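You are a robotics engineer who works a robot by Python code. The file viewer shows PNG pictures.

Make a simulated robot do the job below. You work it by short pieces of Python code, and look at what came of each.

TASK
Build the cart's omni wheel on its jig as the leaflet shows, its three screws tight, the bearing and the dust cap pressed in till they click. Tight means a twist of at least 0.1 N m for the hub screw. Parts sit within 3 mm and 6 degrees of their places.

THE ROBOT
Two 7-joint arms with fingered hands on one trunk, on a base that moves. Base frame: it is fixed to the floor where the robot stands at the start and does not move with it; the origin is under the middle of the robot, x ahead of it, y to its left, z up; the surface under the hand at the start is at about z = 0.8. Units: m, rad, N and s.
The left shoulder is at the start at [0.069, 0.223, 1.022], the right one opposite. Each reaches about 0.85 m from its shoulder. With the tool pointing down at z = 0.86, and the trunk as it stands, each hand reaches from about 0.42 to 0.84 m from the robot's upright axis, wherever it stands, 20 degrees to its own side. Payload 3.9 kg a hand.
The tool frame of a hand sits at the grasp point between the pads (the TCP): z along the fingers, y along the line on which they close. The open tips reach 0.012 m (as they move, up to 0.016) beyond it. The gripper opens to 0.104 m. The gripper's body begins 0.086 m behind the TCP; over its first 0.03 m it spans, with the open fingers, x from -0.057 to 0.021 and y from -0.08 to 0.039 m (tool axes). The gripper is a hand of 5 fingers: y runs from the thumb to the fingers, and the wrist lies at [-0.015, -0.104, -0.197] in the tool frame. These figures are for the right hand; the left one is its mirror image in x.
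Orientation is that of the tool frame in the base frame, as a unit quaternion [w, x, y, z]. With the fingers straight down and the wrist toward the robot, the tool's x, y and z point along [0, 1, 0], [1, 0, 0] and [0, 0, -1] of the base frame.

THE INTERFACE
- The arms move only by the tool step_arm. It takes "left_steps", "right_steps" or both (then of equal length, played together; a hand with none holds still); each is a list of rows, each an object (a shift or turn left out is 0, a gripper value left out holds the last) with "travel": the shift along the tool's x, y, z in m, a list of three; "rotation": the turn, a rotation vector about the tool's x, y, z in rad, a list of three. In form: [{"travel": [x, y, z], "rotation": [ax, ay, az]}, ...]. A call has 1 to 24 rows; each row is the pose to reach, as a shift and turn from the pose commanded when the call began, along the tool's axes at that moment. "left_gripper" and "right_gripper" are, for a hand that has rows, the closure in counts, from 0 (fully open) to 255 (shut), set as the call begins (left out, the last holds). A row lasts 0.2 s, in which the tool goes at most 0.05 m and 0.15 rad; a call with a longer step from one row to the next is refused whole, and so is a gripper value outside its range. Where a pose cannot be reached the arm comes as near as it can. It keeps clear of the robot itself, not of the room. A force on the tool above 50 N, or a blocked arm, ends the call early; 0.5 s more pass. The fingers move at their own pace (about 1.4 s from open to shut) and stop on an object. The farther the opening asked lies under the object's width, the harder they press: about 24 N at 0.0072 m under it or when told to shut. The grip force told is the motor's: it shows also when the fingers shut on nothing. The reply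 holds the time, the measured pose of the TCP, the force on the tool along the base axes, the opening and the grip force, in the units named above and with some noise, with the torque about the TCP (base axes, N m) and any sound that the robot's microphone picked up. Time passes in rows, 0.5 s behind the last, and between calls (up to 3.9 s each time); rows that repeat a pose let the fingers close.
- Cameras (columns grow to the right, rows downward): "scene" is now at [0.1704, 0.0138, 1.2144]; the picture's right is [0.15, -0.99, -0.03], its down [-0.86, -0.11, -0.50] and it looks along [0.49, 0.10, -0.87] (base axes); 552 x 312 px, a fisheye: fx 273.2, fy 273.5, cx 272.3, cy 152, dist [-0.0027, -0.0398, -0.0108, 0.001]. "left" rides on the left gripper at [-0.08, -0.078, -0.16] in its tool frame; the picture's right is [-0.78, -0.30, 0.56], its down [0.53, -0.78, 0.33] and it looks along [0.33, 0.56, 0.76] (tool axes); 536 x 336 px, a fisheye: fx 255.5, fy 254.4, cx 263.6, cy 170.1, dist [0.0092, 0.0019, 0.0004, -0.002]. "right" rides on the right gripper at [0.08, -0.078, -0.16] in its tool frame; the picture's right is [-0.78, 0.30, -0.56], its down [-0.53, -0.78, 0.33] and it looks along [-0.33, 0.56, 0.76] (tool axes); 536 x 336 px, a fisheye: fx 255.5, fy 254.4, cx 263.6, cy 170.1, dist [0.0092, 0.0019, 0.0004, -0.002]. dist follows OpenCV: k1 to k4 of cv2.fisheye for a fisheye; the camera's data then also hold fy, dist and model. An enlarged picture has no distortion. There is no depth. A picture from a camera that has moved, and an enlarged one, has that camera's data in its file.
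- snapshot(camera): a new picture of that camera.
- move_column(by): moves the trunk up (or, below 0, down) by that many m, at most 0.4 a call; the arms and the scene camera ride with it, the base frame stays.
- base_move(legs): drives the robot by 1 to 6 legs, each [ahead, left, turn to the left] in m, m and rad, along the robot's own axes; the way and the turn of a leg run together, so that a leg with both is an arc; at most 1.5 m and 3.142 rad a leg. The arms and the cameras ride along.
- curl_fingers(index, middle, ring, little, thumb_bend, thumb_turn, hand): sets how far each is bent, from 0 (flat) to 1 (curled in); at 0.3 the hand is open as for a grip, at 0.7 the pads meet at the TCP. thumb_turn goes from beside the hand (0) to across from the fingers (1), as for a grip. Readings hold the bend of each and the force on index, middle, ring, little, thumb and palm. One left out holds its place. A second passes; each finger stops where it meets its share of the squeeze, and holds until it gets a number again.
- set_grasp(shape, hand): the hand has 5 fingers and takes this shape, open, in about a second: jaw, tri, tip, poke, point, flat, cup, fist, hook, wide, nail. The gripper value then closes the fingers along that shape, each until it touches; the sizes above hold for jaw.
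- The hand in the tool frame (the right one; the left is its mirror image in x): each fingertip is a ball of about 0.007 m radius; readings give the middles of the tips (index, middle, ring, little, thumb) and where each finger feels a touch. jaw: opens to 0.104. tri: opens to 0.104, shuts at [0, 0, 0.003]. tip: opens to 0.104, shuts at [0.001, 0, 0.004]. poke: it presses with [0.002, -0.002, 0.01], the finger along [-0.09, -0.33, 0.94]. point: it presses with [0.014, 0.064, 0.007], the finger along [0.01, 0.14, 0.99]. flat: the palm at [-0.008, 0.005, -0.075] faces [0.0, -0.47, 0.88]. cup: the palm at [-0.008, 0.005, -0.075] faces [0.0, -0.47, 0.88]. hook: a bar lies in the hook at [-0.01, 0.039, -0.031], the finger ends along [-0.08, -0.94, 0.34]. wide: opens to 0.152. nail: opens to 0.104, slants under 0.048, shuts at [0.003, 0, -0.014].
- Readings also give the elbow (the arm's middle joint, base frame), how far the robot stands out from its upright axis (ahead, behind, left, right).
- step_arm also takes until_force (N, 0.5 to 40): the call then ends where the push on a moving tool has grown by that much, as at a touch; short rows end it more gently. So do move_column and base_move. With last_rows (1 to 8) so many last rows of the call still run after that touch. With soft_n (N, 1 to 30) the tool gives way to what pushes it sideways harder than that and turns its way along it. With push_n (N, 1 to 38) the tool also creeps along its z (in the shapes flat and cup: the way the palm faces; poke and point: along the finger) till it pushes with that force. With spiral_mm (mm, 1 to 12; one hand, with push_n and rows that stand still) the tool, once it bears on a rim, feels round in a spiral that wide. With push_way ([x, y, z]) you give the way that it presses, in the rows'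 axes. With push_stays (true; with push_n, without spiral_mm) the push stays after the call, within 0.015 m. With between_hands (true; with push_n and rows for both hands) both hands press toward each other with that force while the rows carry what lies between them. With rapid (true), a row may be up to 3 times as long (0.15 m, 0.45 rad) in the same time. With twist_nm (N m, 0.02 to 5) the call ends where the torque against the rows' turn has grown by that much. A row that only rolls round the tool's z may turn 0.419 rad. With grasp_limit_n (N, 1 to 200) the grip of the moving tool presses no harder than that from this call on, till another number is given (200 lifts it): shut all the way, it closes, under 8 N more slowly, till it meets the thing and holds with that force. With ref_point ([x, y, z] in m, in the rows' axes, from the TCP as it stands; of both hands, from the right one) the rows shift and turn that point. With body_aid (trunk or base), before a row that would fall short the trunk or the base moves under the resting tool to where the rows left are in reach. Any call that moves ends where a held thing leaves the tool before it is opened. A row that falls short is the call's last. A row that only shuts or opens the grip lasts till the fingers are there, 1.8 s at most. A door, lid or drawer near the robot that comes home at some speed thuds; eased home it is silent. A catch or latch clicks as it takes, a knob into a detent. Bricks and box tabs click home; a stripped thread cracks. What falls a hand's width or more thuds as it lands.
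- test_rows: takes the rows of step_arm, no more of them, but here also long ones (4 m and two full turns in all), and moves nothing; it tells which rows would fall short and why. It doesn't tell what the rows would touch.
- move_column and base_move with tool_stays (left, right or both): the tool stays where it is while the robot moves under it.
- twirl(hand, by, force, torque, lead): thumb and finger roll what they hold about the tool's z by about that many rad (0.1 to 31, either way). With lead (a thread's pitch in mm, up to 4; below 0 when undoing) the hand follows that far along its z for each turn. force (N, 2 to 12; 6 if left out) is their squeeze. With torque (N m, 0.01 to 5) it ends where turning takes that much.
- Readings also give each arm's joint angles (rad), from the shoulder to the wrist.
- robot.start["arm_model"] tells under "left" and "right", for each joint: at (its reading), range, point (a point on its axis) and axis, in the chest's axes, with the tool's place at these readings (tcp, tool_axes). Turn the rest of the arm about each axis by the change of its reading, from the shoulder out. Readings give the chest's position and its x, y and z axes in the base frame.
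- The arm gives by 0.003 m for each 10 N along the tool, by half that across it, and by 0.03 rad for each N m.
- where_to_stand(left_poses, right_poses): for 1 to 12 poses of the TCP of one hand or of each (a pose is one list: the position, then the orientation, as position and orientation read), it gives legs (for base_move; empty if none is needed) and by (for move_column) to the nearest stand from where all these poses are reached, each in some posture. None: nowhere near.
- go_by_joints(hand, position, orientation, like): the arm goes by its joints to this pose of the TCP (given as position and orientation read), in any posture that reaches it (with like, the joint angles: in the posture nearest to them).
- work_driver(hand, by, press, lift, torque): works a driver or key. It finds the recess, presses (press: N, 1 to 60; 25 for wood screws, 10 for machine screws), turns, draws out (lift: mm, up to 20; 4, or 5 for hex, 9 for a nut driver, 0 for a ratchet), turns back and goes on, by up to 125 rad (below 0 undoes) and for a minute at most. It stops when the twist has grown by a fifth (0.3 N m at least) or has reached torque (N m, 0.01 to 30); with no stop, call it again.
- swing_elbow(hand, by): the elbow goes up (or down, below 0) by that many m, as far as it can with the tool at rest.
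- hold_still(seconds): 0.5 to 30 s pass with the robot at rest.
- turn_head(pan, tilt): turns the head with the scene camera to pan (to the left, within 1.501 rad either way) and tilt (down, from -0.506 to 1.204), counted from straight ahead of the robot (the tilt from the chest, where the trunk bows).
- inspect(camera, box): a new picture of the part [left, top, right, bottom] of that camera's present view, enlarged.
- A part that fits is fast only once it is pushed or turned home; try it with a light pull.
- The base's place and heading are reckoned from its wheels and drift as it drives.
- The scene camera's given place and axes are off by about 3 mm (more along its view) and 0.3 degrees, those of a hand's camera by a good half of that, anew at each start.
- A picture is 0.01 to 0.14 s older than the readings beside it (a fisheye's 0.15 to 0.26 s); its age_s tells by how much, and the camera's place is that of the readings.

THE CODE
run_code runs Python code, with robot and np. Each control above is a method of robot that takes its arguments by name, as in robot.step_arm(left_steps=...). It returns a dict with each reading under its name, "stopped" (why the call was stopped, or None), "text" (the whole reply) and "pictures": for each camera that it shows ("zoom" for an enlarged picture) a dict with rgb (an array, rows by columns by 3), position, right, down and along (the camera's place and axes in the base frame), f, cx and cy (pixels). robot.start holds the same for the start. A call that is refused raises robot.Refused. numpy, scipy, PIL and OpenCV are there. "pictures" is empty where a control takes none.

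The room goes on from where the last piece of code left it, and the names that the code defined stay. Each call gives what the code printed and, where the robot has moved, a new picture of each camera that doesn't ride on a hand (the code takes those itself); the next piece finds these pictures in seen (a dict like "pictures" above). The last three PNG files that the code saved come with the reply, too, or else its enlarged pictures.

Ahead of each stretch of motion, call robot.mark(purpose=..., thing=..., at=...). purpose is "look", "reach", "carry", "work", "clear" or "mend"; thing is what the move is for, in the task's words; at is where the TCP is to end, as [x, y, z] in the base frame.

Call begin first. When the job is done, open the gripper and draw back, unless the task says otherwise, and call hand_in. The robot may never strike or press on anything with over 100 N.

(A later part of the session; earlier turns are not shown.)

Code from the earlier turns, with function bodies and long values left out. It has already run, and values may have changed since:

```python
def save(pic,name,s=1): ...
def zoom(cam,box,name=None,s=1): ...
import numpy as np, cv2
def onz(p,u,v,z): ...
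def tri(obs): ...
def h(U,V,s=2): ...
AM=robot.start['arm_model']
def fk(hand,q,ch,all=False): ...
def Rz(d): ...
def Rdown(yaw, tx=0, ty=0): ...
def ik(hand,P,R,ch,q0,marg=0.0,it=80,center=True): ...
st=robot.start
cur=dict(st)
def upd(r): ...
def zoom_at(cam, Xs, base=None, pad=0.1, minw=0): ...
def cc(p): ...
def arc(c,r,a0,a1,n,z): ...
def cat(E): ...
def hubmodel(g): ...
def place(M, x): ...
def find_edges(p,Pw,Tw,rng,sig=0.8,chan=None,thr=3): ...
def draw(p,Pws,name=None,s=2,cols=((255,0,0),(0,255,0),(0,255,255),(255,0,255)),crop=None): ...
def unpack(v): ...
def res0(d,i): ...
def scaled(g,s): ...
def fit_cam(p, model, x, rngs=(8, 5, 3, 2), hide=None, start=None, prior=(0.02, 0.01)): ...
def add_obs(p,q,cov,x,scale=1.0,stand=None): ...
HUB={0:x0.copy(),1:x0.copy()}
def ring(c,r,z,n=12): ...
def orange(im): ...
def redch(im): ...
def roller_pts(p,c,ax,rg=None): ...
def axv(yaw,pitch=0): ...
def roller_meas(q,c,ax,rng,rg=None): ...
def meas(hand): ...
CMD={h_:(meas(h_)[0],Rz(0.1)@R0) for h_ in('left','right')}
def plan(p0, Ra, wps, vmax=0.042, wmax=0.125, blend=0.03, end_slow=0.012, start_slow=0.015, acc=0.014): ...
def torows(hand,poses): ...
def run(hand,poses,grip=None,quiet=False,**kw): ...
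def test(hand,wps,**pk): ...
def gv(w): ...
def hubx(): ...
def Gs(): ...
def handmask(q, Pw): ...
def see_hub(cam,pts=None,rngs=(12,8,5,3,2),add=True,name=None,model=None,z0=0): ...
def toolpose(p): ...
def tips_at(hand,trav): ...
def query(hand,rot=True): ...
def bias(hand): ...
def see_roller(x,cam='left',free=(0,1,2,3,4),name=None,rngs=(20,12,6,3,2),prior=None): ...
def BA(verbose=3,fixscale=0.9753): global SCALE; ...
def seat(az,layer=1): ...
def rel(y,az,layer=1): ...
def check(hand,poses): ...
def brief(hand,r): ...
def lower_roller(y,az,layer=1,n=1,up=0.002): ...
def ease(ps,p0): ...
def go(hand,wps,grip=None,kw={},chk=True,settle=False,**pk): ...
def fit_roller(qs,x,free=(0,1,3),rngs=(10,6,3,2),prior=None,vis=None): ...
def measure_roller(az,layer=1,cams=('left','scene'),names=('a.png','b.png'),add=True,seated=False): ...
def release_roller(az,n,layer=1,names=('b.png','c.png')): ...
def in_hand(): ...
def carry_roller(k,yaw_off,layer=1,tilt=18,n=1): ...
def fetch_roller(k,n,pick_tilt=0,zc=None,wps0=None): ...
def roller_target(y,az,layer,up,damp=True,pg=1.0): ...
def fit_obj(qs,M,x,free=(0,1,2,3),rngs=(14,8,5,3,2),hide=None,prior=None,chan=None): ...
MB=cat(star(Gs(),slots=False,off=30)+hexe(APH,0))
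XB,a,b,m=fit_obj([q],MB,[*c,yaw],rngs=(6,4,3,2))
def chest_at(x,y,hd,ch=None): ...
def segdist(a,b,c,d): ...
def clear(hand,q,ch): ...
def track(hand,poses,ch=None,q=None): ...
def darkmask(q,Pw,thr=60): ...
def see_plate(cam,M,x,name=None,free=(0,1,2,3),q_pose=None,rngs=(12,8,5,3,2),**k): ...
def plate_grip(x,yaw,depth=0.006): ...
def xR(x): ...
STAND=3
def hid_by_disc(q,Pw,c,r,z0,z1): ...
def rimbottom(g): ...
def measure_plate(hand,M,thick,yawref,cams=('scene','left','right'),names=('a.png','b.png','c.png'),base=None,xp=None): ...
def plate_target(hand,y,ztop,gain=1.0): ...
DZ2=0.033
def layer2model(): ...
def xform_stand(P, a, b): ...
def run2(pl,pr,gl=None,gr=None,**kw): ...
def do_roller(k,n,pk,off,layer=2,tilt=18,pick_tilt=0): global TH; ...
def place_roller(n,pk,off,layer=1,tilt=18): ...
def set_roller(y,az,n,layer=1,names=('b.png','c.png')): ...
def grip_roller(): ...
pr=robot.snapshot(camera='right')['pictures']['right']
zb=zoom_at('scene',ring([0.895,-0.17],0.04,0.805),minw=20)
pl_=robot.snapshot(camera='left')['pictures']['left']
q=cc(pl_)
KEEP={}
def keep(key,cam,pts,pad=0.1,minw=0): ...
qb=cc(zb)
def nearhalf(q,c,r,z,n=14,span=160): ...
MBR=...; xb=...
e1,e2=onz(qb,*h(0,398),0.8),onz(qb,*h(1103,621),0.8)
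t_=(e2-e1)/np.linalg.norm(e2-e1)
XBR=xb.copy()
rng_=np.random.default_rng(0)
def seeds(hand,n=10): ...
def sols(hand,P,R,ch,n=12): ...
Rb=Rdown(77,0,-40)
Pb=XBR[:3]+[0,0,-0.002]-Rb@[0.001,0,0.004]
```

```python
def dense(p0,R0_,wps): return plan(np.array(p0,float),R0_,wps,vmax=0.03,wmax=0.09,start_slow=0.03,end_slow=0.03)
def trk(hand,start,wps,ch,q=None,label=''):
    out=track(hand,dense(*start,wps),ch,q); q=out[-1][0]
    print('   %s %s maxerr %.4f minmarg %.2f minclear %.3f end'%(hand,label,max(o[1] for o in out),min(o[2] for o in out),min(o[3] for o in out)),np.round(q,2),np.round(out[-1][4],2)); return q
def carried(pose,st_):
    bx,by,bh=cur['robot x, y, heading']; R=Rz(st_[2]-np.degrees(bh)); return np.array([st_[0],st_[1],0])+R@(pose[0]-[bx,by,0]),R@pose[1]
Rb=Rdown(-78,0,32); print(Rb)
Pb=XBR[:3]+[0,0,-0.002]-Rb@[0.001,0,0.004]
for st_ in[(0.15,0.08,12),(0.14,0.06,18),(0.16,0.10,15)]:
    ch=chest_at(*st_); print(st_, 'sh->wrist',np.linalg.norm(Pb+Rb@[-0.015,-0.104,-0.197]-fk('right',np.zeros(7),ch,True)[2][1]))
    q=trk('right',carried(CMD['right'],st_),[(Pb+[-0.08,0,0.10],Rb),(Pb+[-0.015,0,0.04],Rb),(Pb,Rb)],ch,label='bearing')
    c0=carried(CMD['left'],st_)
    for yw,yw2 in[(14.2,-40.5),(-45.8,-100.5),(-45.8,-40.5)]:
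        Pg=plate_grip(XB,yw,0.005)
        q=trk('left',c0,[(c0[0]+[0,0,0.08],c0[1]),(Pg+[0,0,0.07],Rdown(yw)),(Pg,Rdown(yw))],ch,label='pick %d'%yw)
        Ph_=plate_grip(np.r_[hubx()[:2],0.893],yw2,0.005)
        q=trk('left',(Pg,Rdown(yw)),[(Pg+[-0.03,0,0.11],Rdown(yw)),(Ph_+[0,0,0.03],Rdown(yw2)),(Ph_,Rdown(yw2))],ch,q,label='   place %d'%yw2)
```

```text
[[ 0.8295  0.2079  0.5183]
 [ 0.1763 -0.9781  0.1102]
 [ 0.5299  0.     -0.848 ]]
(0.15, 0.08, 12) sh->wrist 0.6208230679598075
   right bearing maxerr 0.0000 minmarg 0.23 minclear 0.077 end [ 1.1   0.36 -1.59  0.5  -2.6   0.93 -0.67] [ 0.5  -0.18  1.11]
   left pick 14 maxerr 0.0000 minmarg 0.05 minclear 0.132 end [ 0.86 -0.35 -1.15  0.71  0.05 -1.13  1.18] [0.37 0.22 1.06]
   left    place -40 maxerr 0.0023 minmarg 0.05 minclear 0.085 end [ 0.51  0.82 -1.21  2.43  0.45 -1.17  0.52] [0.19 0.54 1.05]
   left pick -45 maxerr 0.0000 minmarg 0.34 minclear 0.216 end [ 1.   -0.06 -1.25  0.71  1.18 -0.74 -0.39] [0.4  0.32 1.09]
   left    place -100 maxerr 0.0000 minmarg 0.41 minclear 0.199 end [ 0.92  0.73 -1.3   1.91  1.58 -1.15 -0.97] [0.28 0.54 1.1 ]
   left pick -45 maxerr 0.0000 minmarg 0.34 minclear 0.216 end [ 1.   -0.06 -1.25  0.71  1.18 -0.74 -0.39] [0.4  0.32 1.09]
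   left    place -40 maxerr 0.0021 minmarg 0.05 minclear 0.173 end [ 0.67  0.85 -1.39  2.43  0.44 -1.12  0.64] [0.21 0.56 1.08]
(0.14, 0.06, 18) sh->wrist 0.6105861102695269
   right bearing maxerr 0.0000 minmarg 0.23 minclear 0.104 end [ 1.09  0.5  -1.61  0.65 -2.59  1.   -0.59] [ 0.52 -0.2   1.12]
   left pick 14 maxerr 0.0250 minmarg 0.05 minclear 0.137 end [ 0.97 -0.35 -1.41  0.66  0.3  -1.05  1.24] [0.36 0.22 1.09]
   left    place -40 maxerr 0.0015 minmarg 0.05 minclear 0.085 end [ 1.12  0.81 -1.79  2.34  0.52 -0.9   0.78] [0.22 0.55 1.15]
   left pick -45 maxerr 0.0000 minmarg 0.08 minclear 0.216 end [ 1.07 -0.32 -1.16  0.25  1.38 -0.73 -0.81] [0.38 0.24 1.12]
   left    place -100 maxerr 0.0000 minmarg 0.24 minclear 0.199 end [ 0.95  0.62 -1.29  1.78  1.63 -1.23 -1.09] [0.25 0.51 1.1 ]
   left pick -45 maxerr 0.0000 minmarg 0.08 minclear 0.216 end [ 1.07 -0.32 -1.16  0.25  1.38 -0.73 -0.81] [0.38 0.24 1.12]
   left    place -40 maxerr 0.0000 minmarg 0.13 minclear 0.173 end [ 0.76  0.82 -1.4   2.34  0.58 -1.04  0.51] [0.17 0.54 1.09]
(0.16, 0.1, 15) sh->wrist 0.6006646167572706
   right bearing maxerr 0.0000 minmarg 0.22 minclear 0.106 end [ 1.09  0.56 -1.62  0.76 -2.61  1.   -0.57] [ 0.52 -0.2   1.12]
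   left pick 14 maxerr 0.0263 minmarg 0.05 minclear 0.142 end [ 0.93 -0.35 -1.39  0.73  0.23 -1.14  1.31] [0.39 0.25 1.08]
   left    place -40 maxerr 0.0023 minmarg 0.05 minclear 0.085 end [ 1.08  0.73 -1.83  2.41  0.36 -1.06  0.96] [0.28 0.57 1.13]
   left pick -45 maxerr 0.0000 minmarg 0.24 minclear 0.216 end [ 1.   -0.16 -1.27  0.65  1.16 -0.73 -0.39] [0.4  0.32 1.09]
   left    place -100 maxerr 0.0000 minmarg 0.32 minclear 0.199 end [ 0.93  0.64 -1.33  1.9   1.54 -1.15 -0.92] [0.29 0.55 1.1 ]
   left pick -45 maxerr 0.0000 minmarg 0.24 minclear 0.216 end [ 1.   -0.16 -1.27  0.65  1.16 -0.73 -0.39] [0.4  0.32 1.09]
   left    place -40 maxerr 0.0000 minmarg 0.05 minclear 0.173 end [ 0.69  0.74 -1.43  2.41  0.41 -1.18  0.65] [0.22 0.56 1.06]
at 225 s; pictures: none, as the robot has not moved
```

```python
ps=robot.snapshot(camera='scene')['pictures']['scene']; ps['cam']='scene'; pr['cam']='right'
print('leaflet corner',onz(cc(ps),261,138.5,0.8),onz(cc(pr),*h(213,195),0.8))
p0,Ra=CMD['left']; PL=np.array([0.43,0.16,0.975]); RL=Rdown(-60)
pl=plan(p0,Ra,[(p0-0.035*Ra[:,2],Ra,0.015),(PL,RL)],start_slow=0.01)
PR=np.array([0.475,-0.335,1.075]); RR=Rdown(-85,0,20)
prr=plan(*CMD['right'],[(np.array([0.53,-0.24,1.14]),Rdown(-35,0,8)),(PR,RR)])
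o=track('right',prr); print(len(pl),len(prr),min(a[3] for a in o),min(a[2] for a in o),o[-1][0])
pl=plan(p0,Ra,[(p0-0.035*Ra[:,2],Ra,0.015),(PL,RL)],start_slow=0.01,vmax=0.015,wmax=0.045); print(len(pl))
robot.mark(purpose='clear',thing='roller 12',at=PL.tolist())
r=run2(pl,ease(prr,CMD['right']),gl=gv(0.06))
```

```text
leaflet corner [0.6996 0.2344 0.8   ] [0.6918 0.2447 0.8   ]
7 17 0.1392542768945694 0.3150819546847605 [ 1.6569  1.1145 -1.6761  1.8646 -2.2505  1.692  -0.8287]
11
left t 230.1 pos [0.4302 0.1595 0.9754] err [ 0.2 -0.5  0.4] [6. 2. 2.] F [-0.1, -0.1, -0.6] w 0.0579 ff [0.0, 0.0, 0.0, 0.0, 0.0, 0.0] 
right t 230.1 pos [ 0.4757 -0.3328  1.0753] err [0.7 2.2 0.3] [-0. -1.  6.] F [-0.8, 0.6, -0.2] w 0.0763 ff [0.0, 0.0, 0.0, 0.0, 0.0, 0.0]
at 230 s; pictures: scene
```

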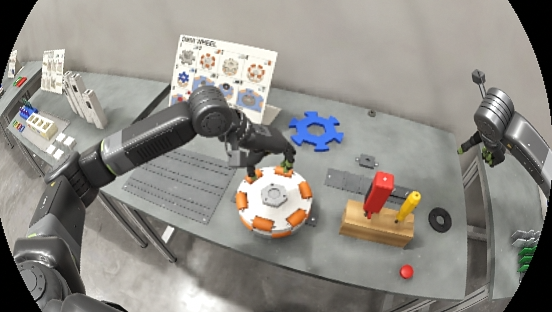

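```python
pr=robot.snapshot(camera='right')['pictures']['right']; save(pr,'a.png',2)
save(keep('disc','right',ring([0.445,-0.37],0.06,0.805),minw=50),'b.png')
keep('cap','right',ring([0.27,-0.235],0.04,0.81),minw=50)
p,q=see_hub('left',model=layer2model(),z0=DZ2,name='c.png'); BA(0)
def drive(x,y,hd):
    bx,by,bh=cur['robot x, y, heading']; dth=np.radians(hd)-bh; d=Rz(-np.degrees(bh))@[x-bx,y-by,0]
    # an arc: the way is along the robot's own turning axes
    k=1 if abs(dth)<1e-6 else (dth/2)/np.sin(dth/2); v=k*(Rz(-np.degrees(dth)/2)@d)
    return [float(v[0]),float(v[1]),float(dth)]
print(drive(0.142,0.08,14))
```

```text
left hub fit 222 231 0.07 shift mm [1.04 0.49 0.72] rot mrad [-0.7  0.   0.1]
hub [ 0.434   0.1492  0.8343 19.4919] sd [0.3 0.3 0.6]
[0.16521580198600336, -0.026851461214074113, 0.25034609527920615]
at 230 s; pictures: a.png, b.png, c.png
```

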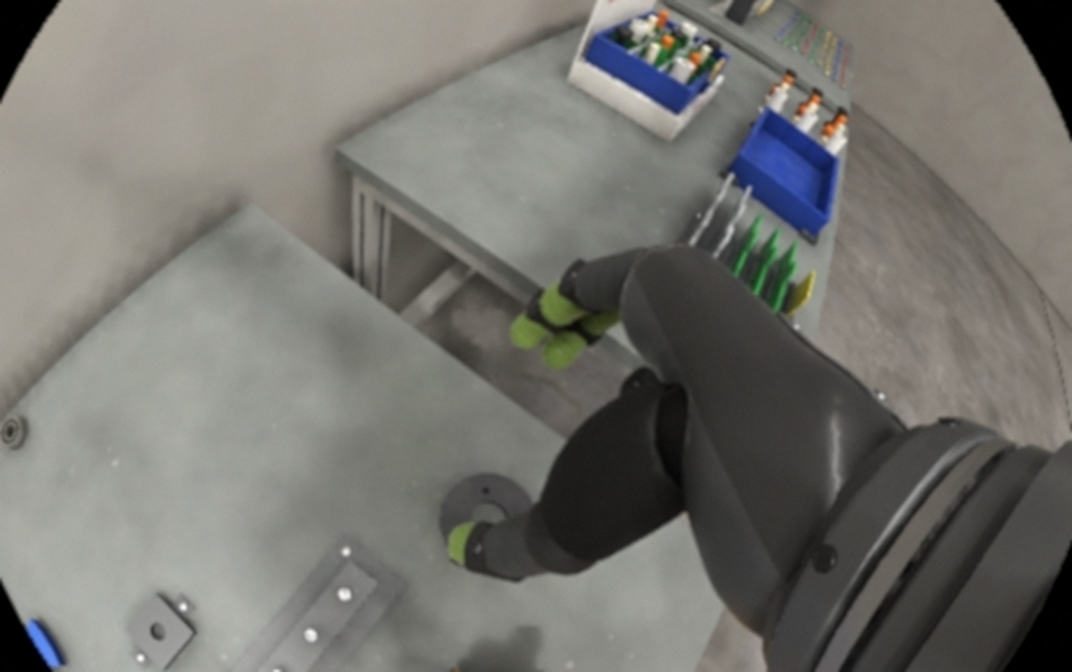

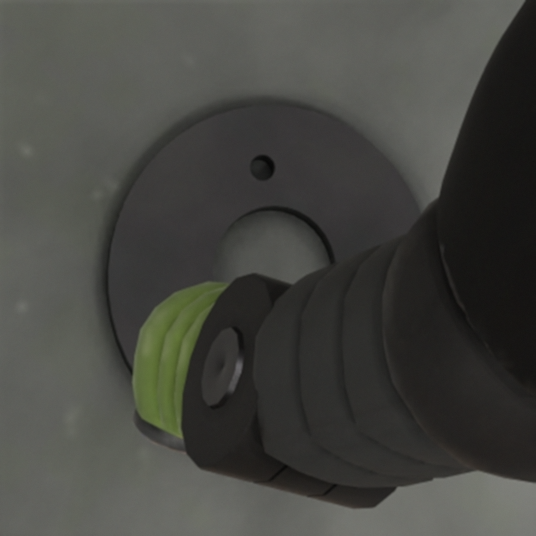

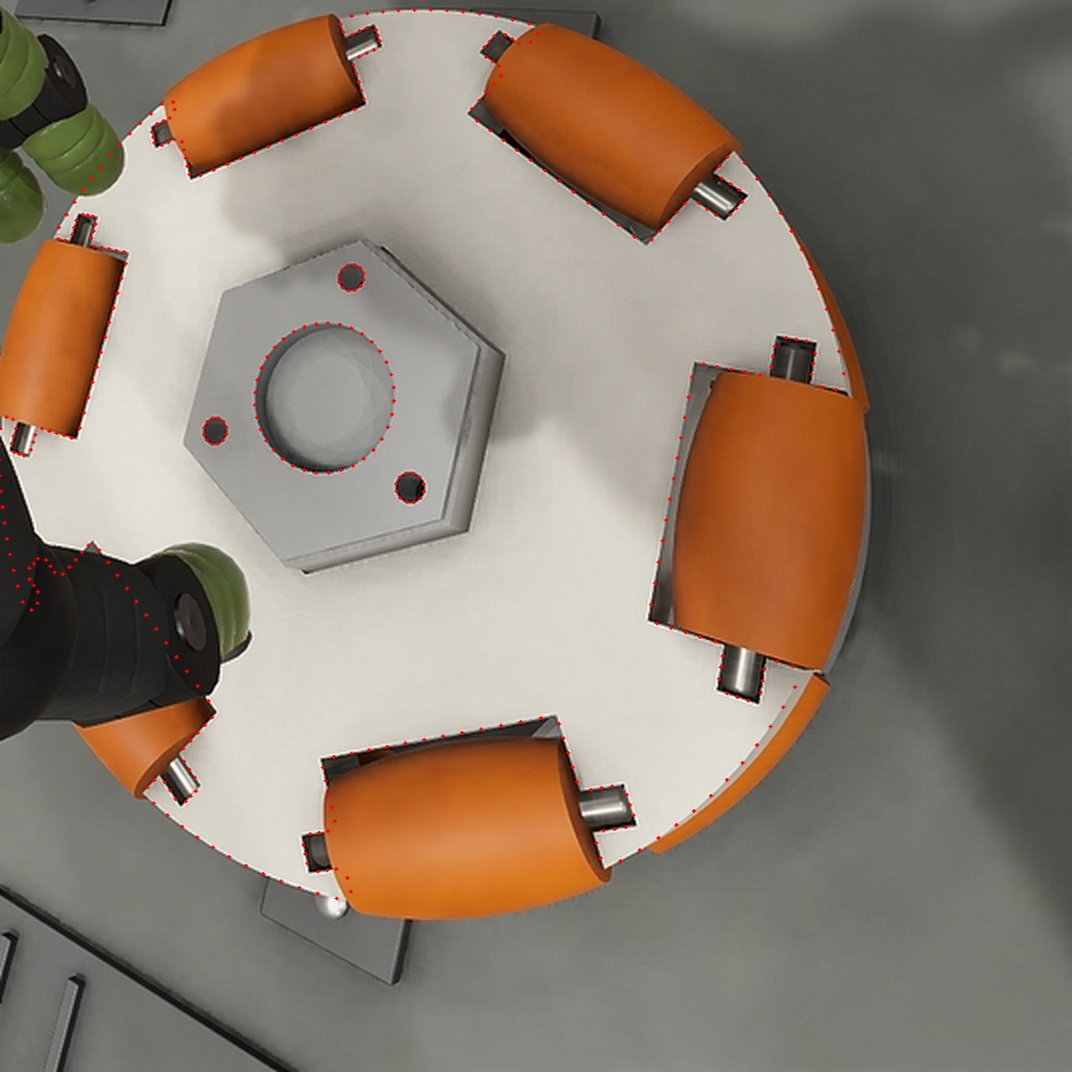

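```python
zb2=keep('bearing','right',ring(XBR,0.03,0.81),minw=50); KEEP['bearing'].append(zb); zb['stand']=3
xb2,a,b,m=fit_obj([cc(zb2)],MBR,XBR,free=(0,1),rngs=(20,12,6,3,2)); print(xb2,a,b,m)
robot.mark(purpose='reach',thing='blue plate',at=[0.72,0.096,0.81])
r=upd(robot.base_move(legs=[drive(0.142,0.08,14)])); print(r['stopped'],r['robot x, y, heading'],[l for l in r['text'].split('\n') if l.split(':')[0] not in st])
r=upd(robot.turn_head(pan=-0.2,tilt=1.04)); print(r['clock'])
for hd in('left','right'): CMD[hd]=query(hd); print(CMD[hd][0],meas(hd)[0])
STAND=4; HUB[4]=HUB[3].copy()
p,q=see_hub('scene',model=layer2model(),z0=DZ2,name='a.png',rngs=(30,20,12,8,5,3,2)); BA(0)
save(robot.snapshot(camera='left')['pictures']['left'],'b.png',2); save(robot.snapshot(camera='right')['pictures']['right'],'c.png',2)
```

```text
[ 0.9031 -0.1733  0.812   0.    ] 17 34 0.83
None [0.1402, 0.0777, 0.248] []
233.6
[0.5591 0.2636 0.9748] [0.5579 0.2631 0.9747]
[ 0.7265 -0.2017  1.0749] [ 0.7274 -0.2017  1.0749]
scene hub fit 260 260 0.08 shift mm [-2.61 -1.12 -0.04] rot mrad [-0.2  0.4 -1.6]
hub [ 0.4315  0.1482  0.8343 19.3995] sd [1.1 1.2 0.6]
at 234 s; pictures: scene, a.png, b.png, c.png
```

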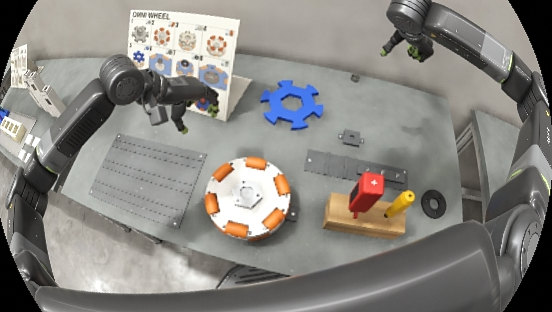

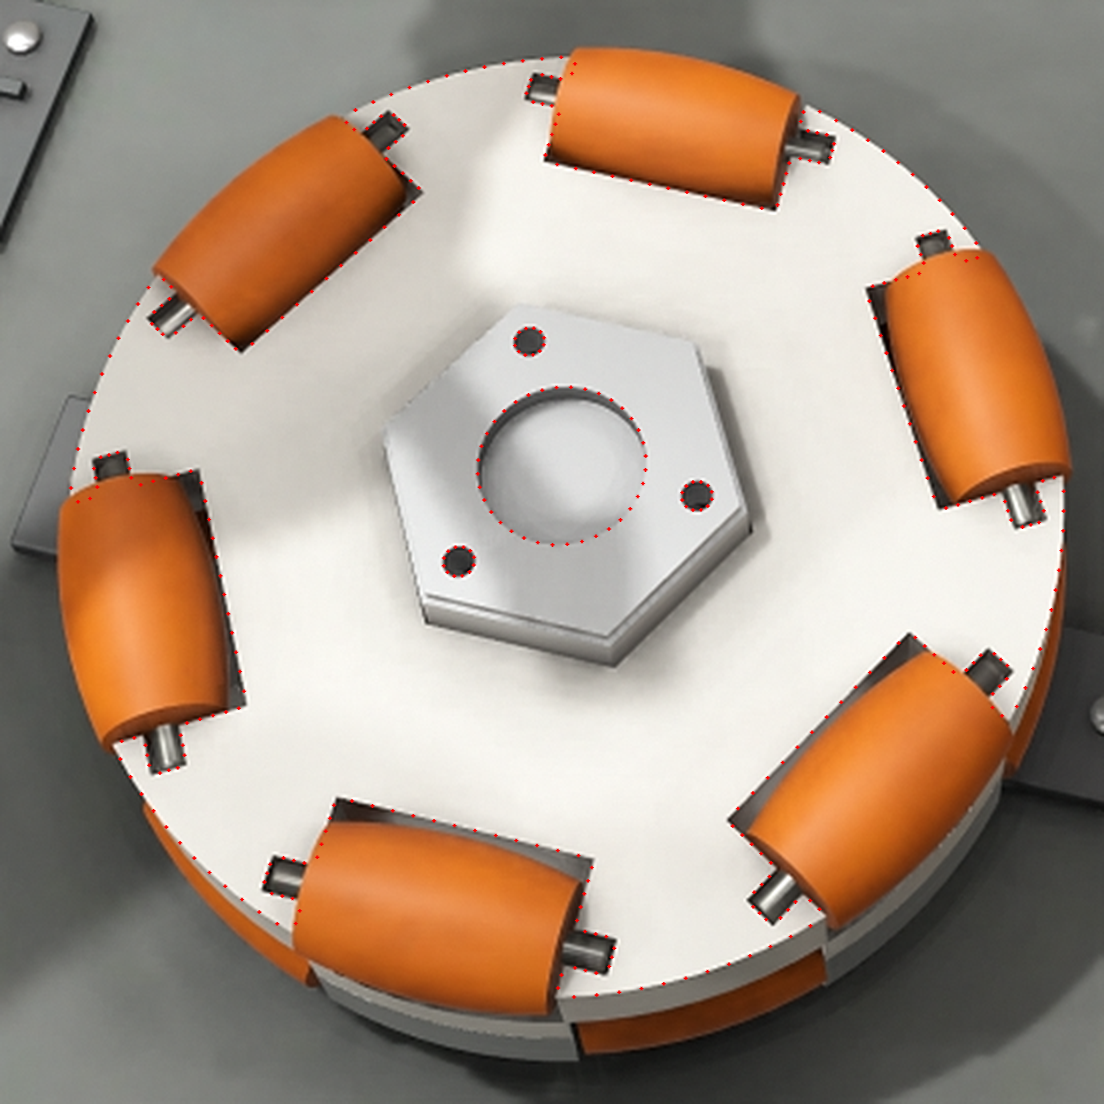

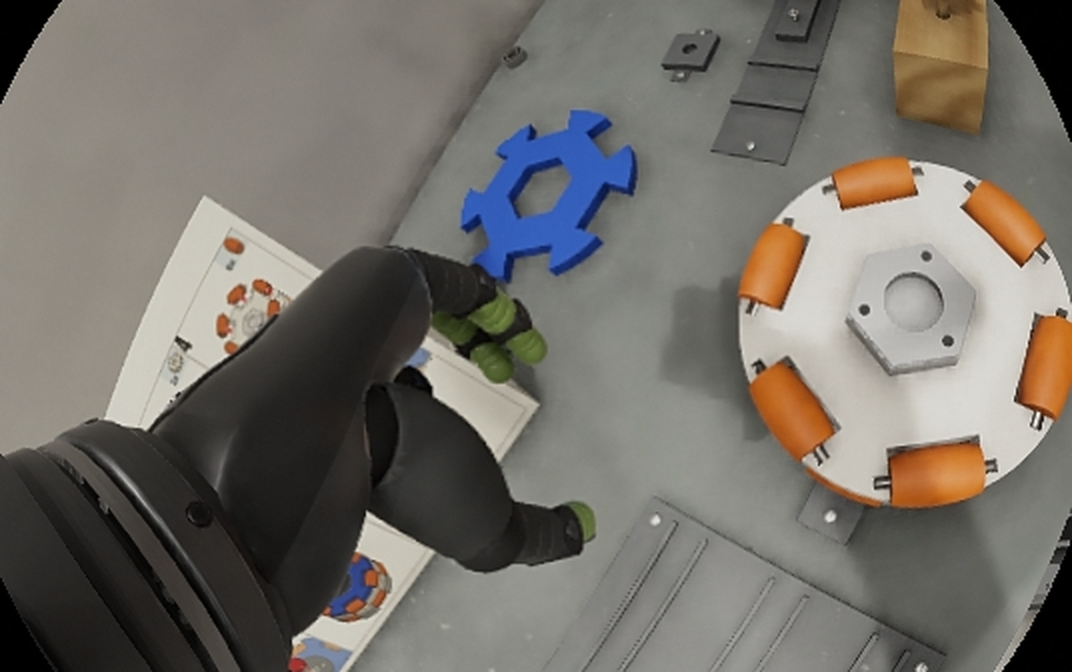

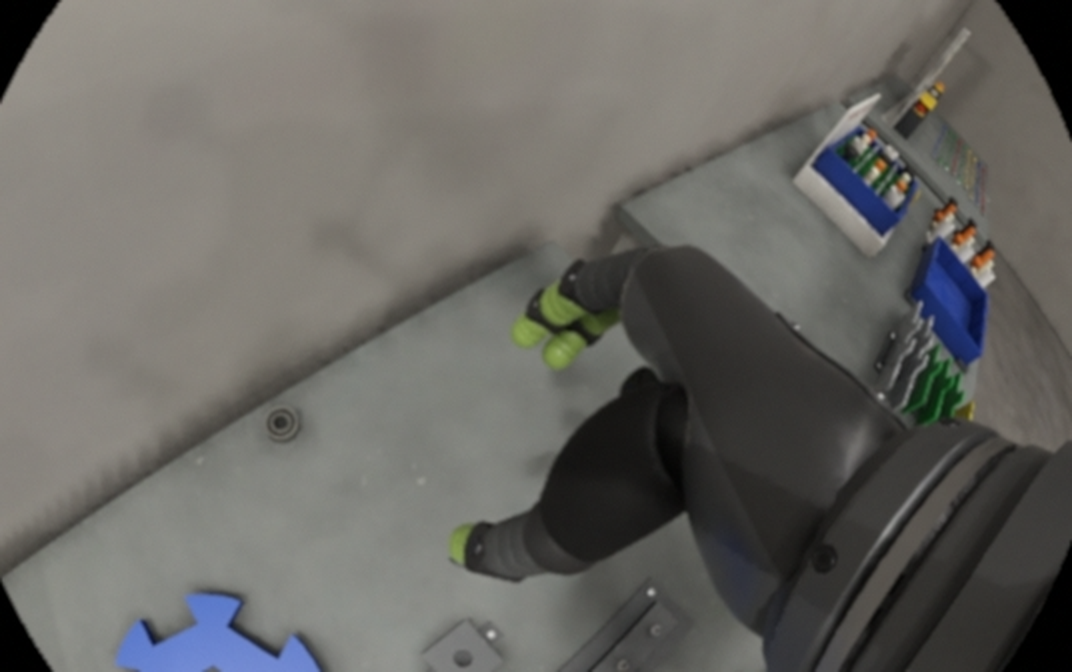

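```python
p,q=see_hub('left',model=layer2model(),z0=DZ2); BA(0)
x0=np.r_[xform_stand(XB,3,4),XB[3]]
y1,q1=see_plate('scene',MB,x0,name='a.png',free=(0,1,3)); y2,q2=see_plate('left',MB,x0,free=(0,1,3))
XB4,a,b,m=fit_obj([q1,q2],MB,y1,free=(0,1,2,3),rngs=(8,5,3,2),hide=lambda q,P:darkmask(q,P,45)); print(XB4,a,b,m)
draw(q2,[place(MB,XB4)[0]],'b.png')
pl_=robot.snapshot(camera='left')['pictures']['left']; pl_['cam']='left'; ps=robot.snapshot(camera='scene')['pictures']['scene']; ps['cam']='scene'
print('leaflet top right',tri([(cc(pl_),*h(205,196)),(cc(ps),242,11)]),'bottom right',tri([(cc(pl_),*h(540,405)),(cc(ps),228,122)]))
for cam in('scene','right','left'):
    keep('screws',cam,np.array([[0.547,-0.14,0.82],[0.529,-0.27,0.81]]),minw=50)
keep('disc','scene',ring([0.445,-0.37],0.06,0.805),minw=50)
keep('driver','scene',np.vstack([ring([0.405,-0.09],0.04,0.86),ring([0.405,-0.09],0.04,1.03)]),minw=50)
zb3=keep('bearing','right',ring(XBR,0.04,0.81),minw=50); save(zb3,'c.png',2)
for cam in('scene','left'): keep('bearing',cam,ring(XBR,0.03,0.81),minw=50)
```

```text
left hub fit 231 236 0.06 shift mm [ 0.69 -0.15  0.18] rot mrad [-0.7 -1.7  1.8]
hub [ 0.4316  0.1482  0.8344 19.4461] sd [0.7 0.7 0.6]
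scene plate [ 0.7621  0.046   0.812  13.9995] 213 258 0.22
left plate [ 0.7634  0.0454  0.812  14.0555] 131 256 0.7
[ 0.762   0.0464  0.8134 14.0716] 254 500 0.66
leaflet top right (array([0.8737, 0.1925, 1.0605]), [np.float64(6.739898071146051), np.float64(6.739898071145958)]) bottom right (array([0.7012, 0.242 , 0.7791]), [np.float64(0.5119012179355634), np.float64(0.5119012179355281)])
at 234 s; pictures: a.png, b.png, c.png
```

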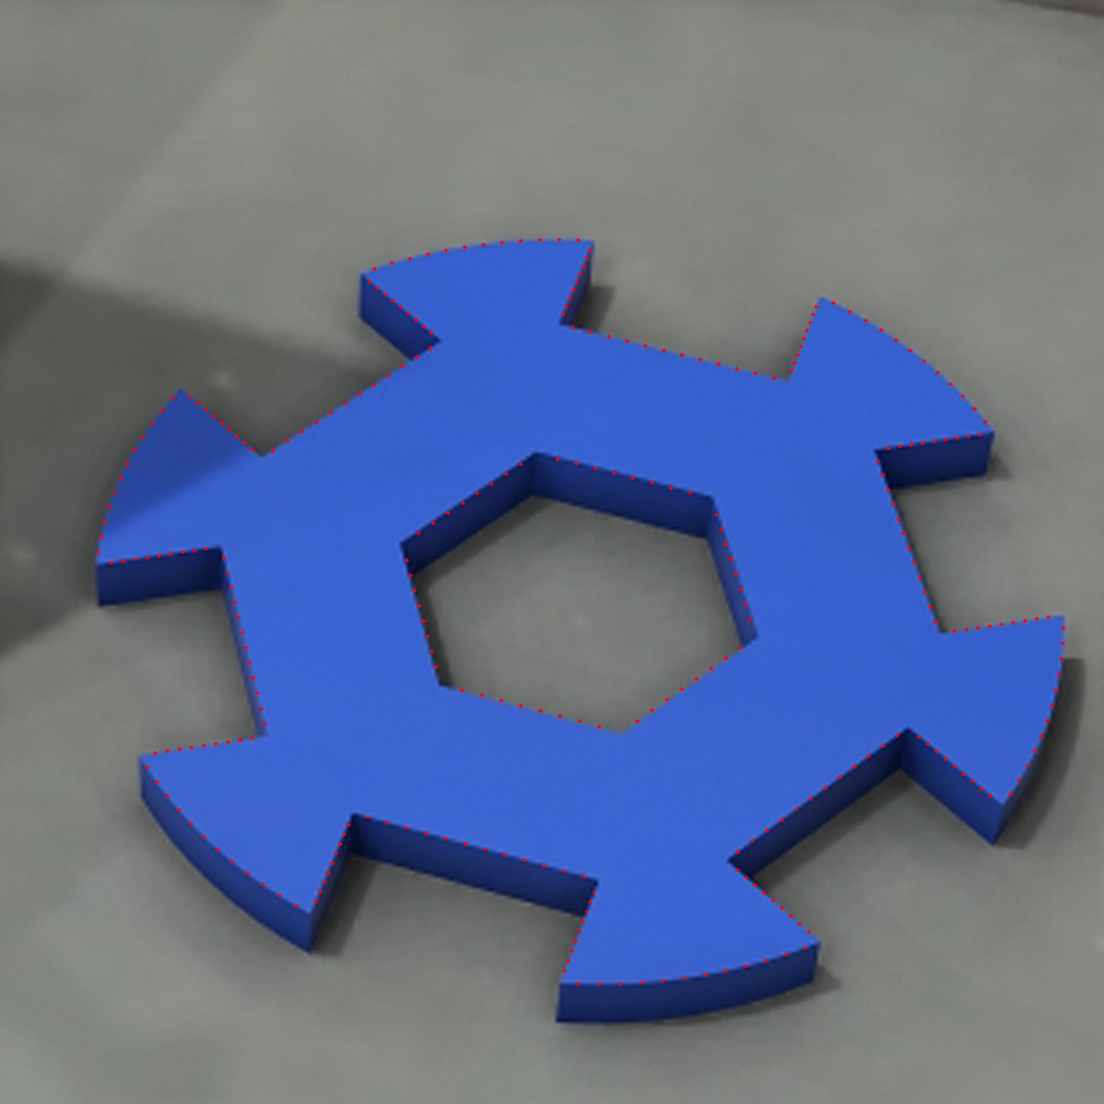

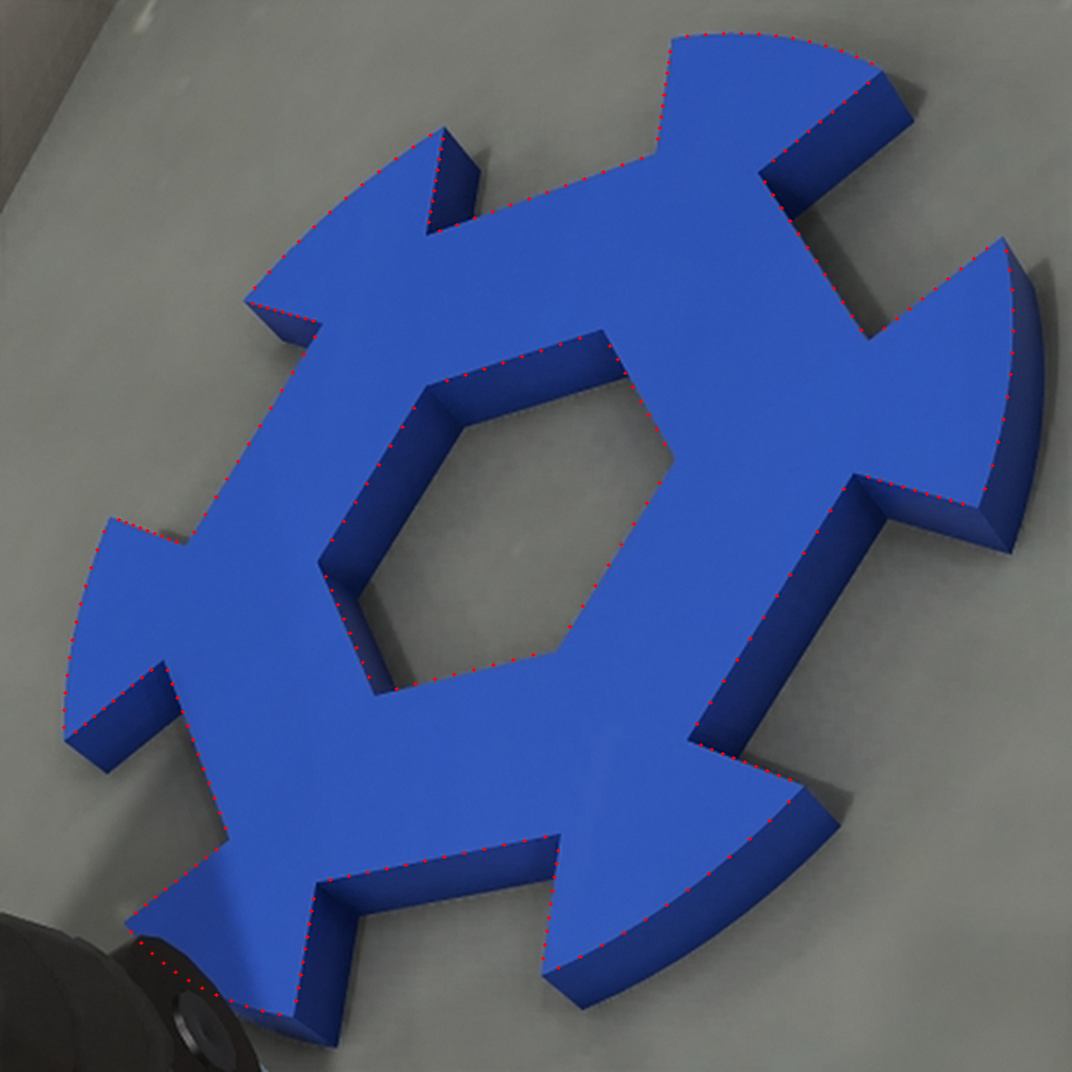

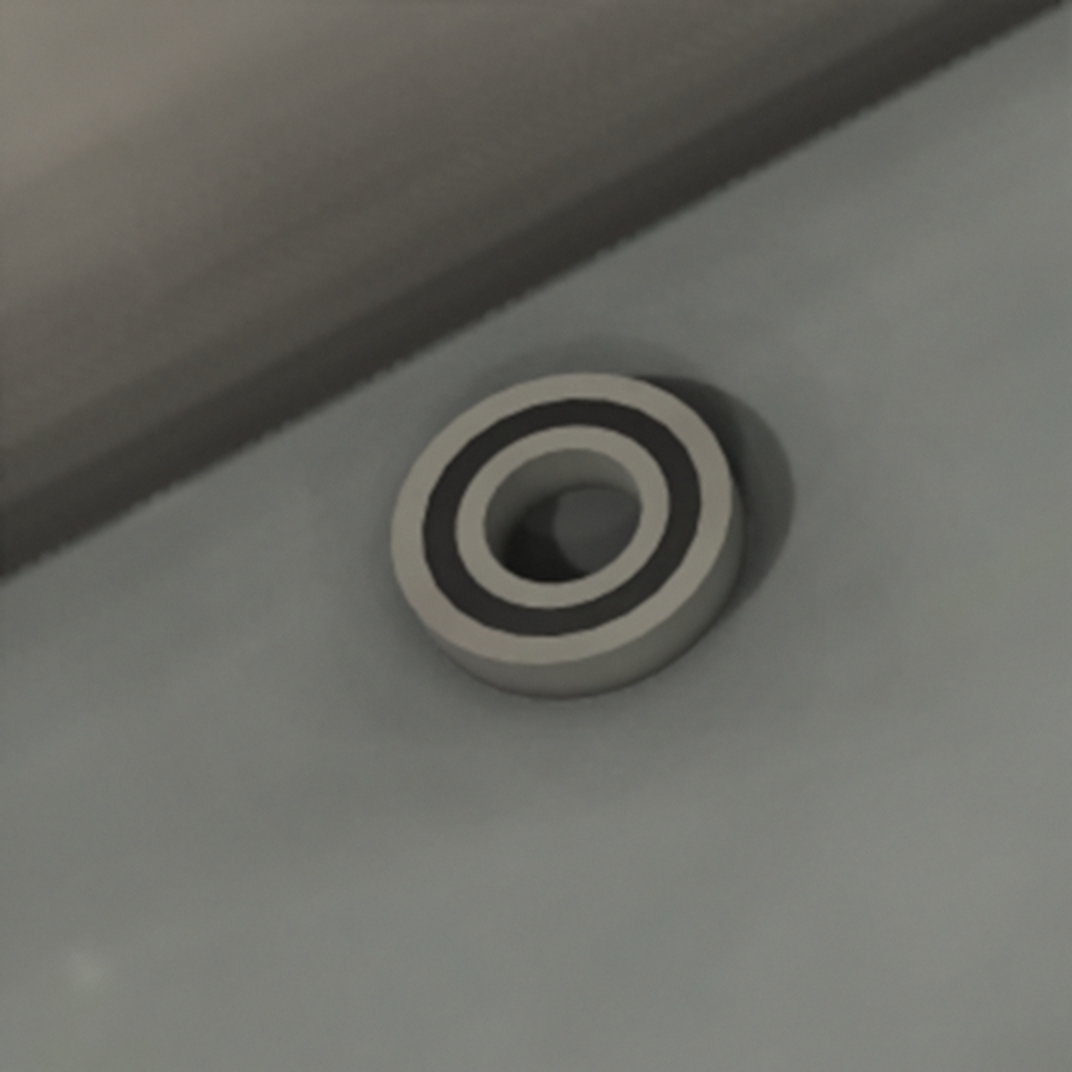

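```python
XB4[2]=0.8131; ywB=XB4[3]-60; Pg=plate_grip(XB4,ywB,0.005); Rg=Rdown(ywB); print(Pg)
robot.mark(purpose='reach',thing='blue plate',at=Pg.tolist())
r=go('left',[(Pg+[-0.01,0.01,0.075],Rg,0.03),(Pg+[0,0,0.03],Rg,0.01),(Pg,Rg)],grip=gv(0.083),end_slow=0.005,acc=0.012,settle=True,kw=dict(grasp_limit_n=200))
print(cur['left_fingertips'],cur['left_joint angles'])
y1,q1=see_plate('left',MB,XB4,name='a.png',free=(0,1,2,3)); y2,q2=see_plate('scene',MB,XB4,name='b.png',free=(0,1,3))
P_,R_=meas('left'); print(R_.T@(y1[:3]-P_),R_.T@(y2[:3]-P_))
```

```text
[0.7171 0.0928 0.8116]
left t 236.3 pos [0.7191 0.0928 0.8121] err [2.  0.  0.5] [ 3. -1. -0.] F [-0.5, 0.2, 3.0] w 0.0815 ff [0.0, 3.5, 0.0, 0.1, 0.1, 0.0] 
[[-0.0085, 0.0481, 0.0046], [0.0091, 0.0488, 0.0032], [0.0253, -0.0072, -0.0559], [0.036, -0.0081, -0.0619], [0.0002, -0.0494, 0.003]] [1.073, -0.185, -1.37, 0.485, 1.414, -0.682, -0.552]
left plate [ 0.7605  0.0462  0.8133 14.0626] 143 166 0.09
scene plate [ 0.7628  0.0468  0.8131 14.0768] 155 179 0.23
[-0.0027  0.0623 -0.0012] [-0.0006  0.0634 -0.0011]
at 236 s; pictures: scene, a.png, b.png
```

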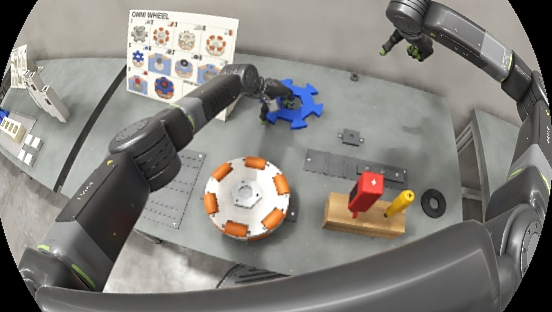

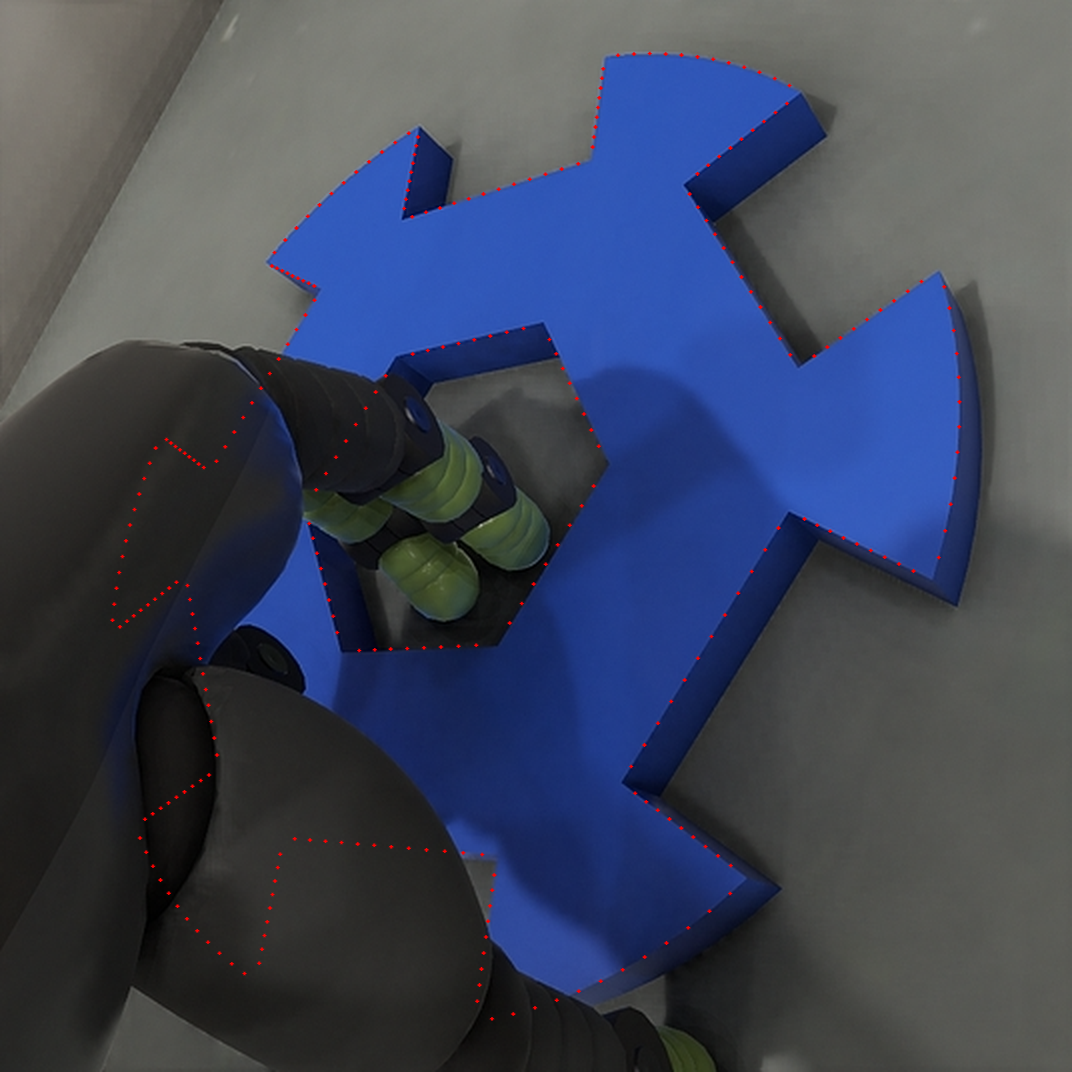

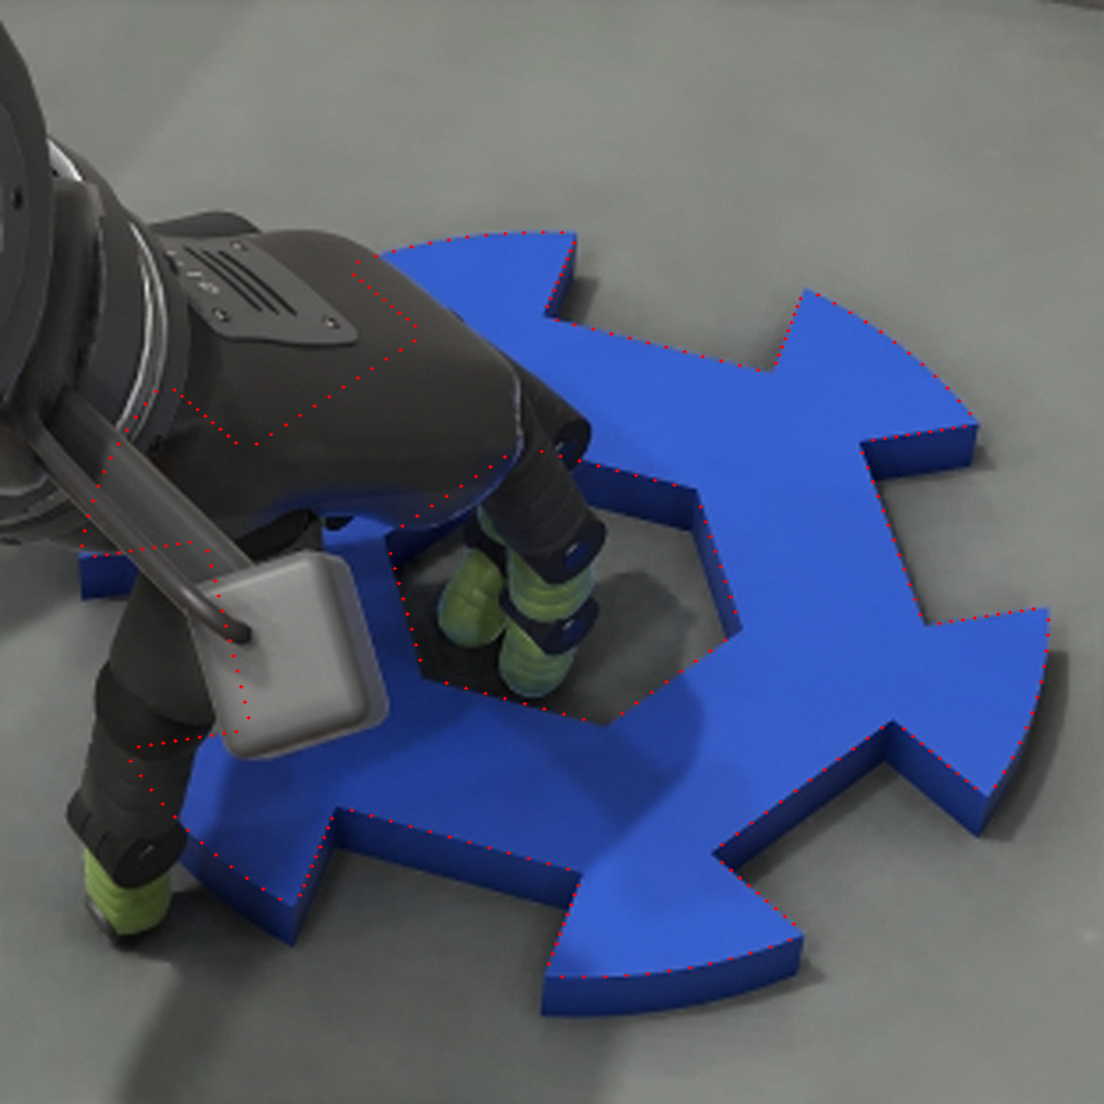

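```python
Pg2=Pg+Rg@[-0.0018,0,0]+[0,0,0.0016]
robot.mark(purpose='reach',thing='blue plate',at=Pg2.tolist())
r=run('left',[(Pg2,Rg)]*4,grip=255)
print(cur['left_fingertips'],cur['left_finger_force'],[l for l in r['text'].split('\n') if 'touch' in l])
y1,q1=see_plate('left',MB,y1,name='a.png',free=(0,1,2,3))
P_,R_=meas('left'); print(R_.T@(y1[:3]-P_))
```

```text
left t 237.5 pos [0.7165 0.0923 0.8112] err [ 0.7  0.8 -2. ] [ 3.  3. -0.] F [0.2, -0.9, 2.7] w 0.0636 ff [0.3, 2.6, 0.1, 0.0, 0.2, 0.0] 
[[-0.0088, 0.0391, 0.0039], [0.0084, 0.037, 0.0044], [0.0253, -0.0072, -0.0559], [0.036, -0.0081, -0.0619], [-0.0004, -0.0416, 0.0026]] 8.7 ['left_touch: [[-0.0117, 0.0346, 0.0039], [0.0117, 0.0345, 0.0102], -, -, -]']
left plate [ 0.7613  0.0484  0.8136 13.9417] 135 162 0.12
[ 0.0017  0.0627 -0.0026]
at 237 s; pictures: scene, a.png
```

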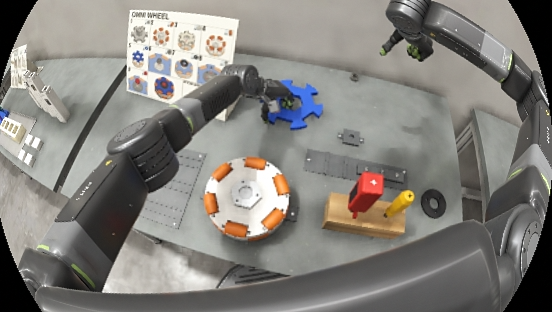

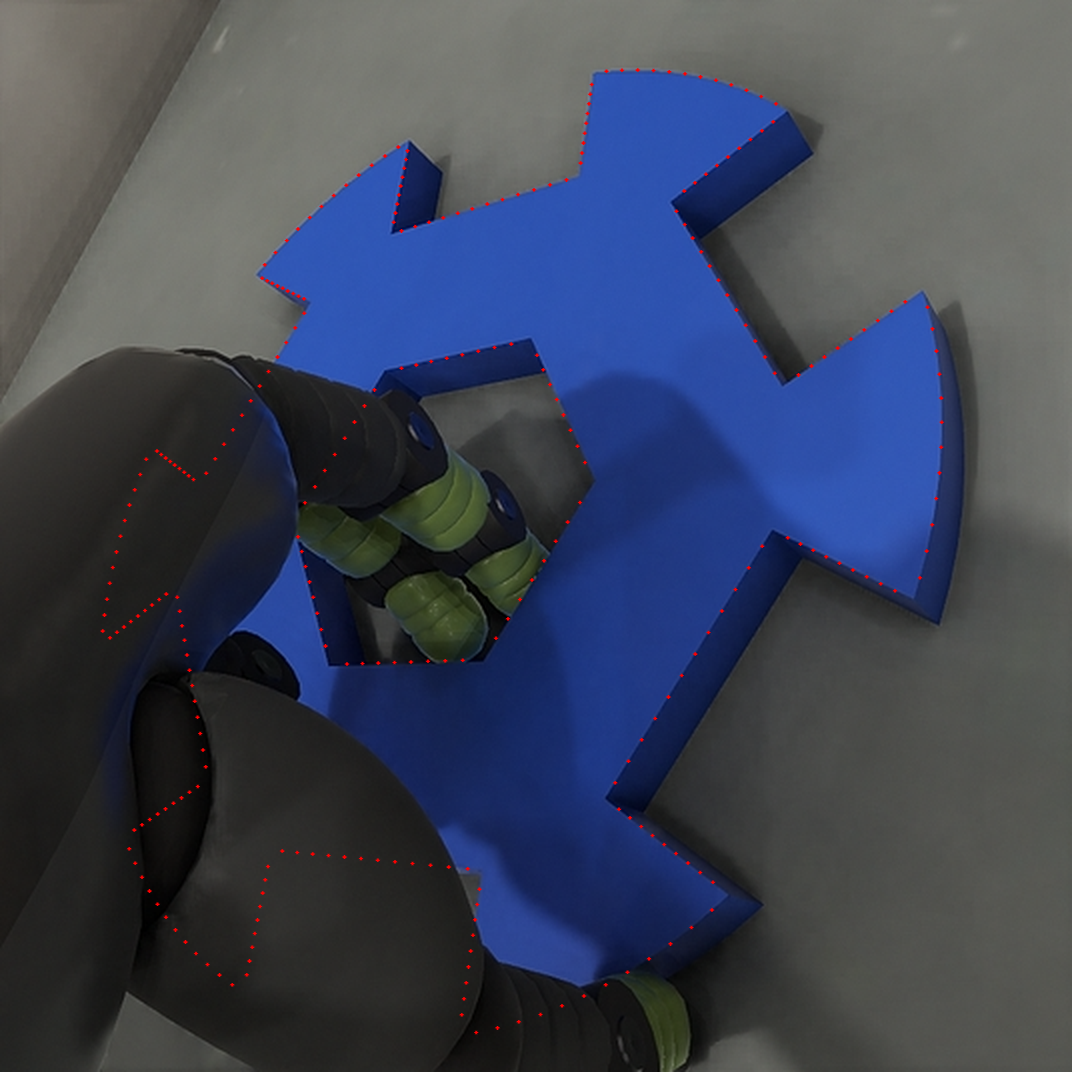

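```python
r=upd(robot.hold_still(seconds=0.5)); brief('left',r); print(cur['left_fingertips'],cur['left_finger_force'],[l for l in r['text'].split('\n') if 'touch' in l])
y1,q1=see_plate('left',MB,y1,name='a.png',free=(0,1,2,3))
P_,R_=meas('left'); PH=R_.T@(y1[:3]-P_); RH=R_.T@xR(y1); print(PH)
```

```text
left t 238.0 pos [0.7162 0.0928 0.8111] err [ 0.4  1.3 -2.1] [2. 1. 1.] F [0.0, 0.0, 2.3] w 0.0579 ff [11.7, 10.2, 0.0, 0.1, 21.7, 0.0] 
[[-0.0081, 0.0372, 0.0041], [0.0086, 0.0362, 0.003], [0.025, -0.0068, -0.0585], [0.0359, -0.0077, -0.0639], [-0.0012, -0.0371, 0.003]] 23.6 ['left_touch: [[-0.0107, 0.0337, 0.004], [0.0108, 0.0318, 0.0033], -, -, [0.0, -0.0333, 0.0022]]']
left plate [ 0.7612  0.0484  0.8135 13.7448] 118 145 0.13
[ 0.0013  0.0632 -0.0025]
at 238 s; pictures: scene, a.png
```

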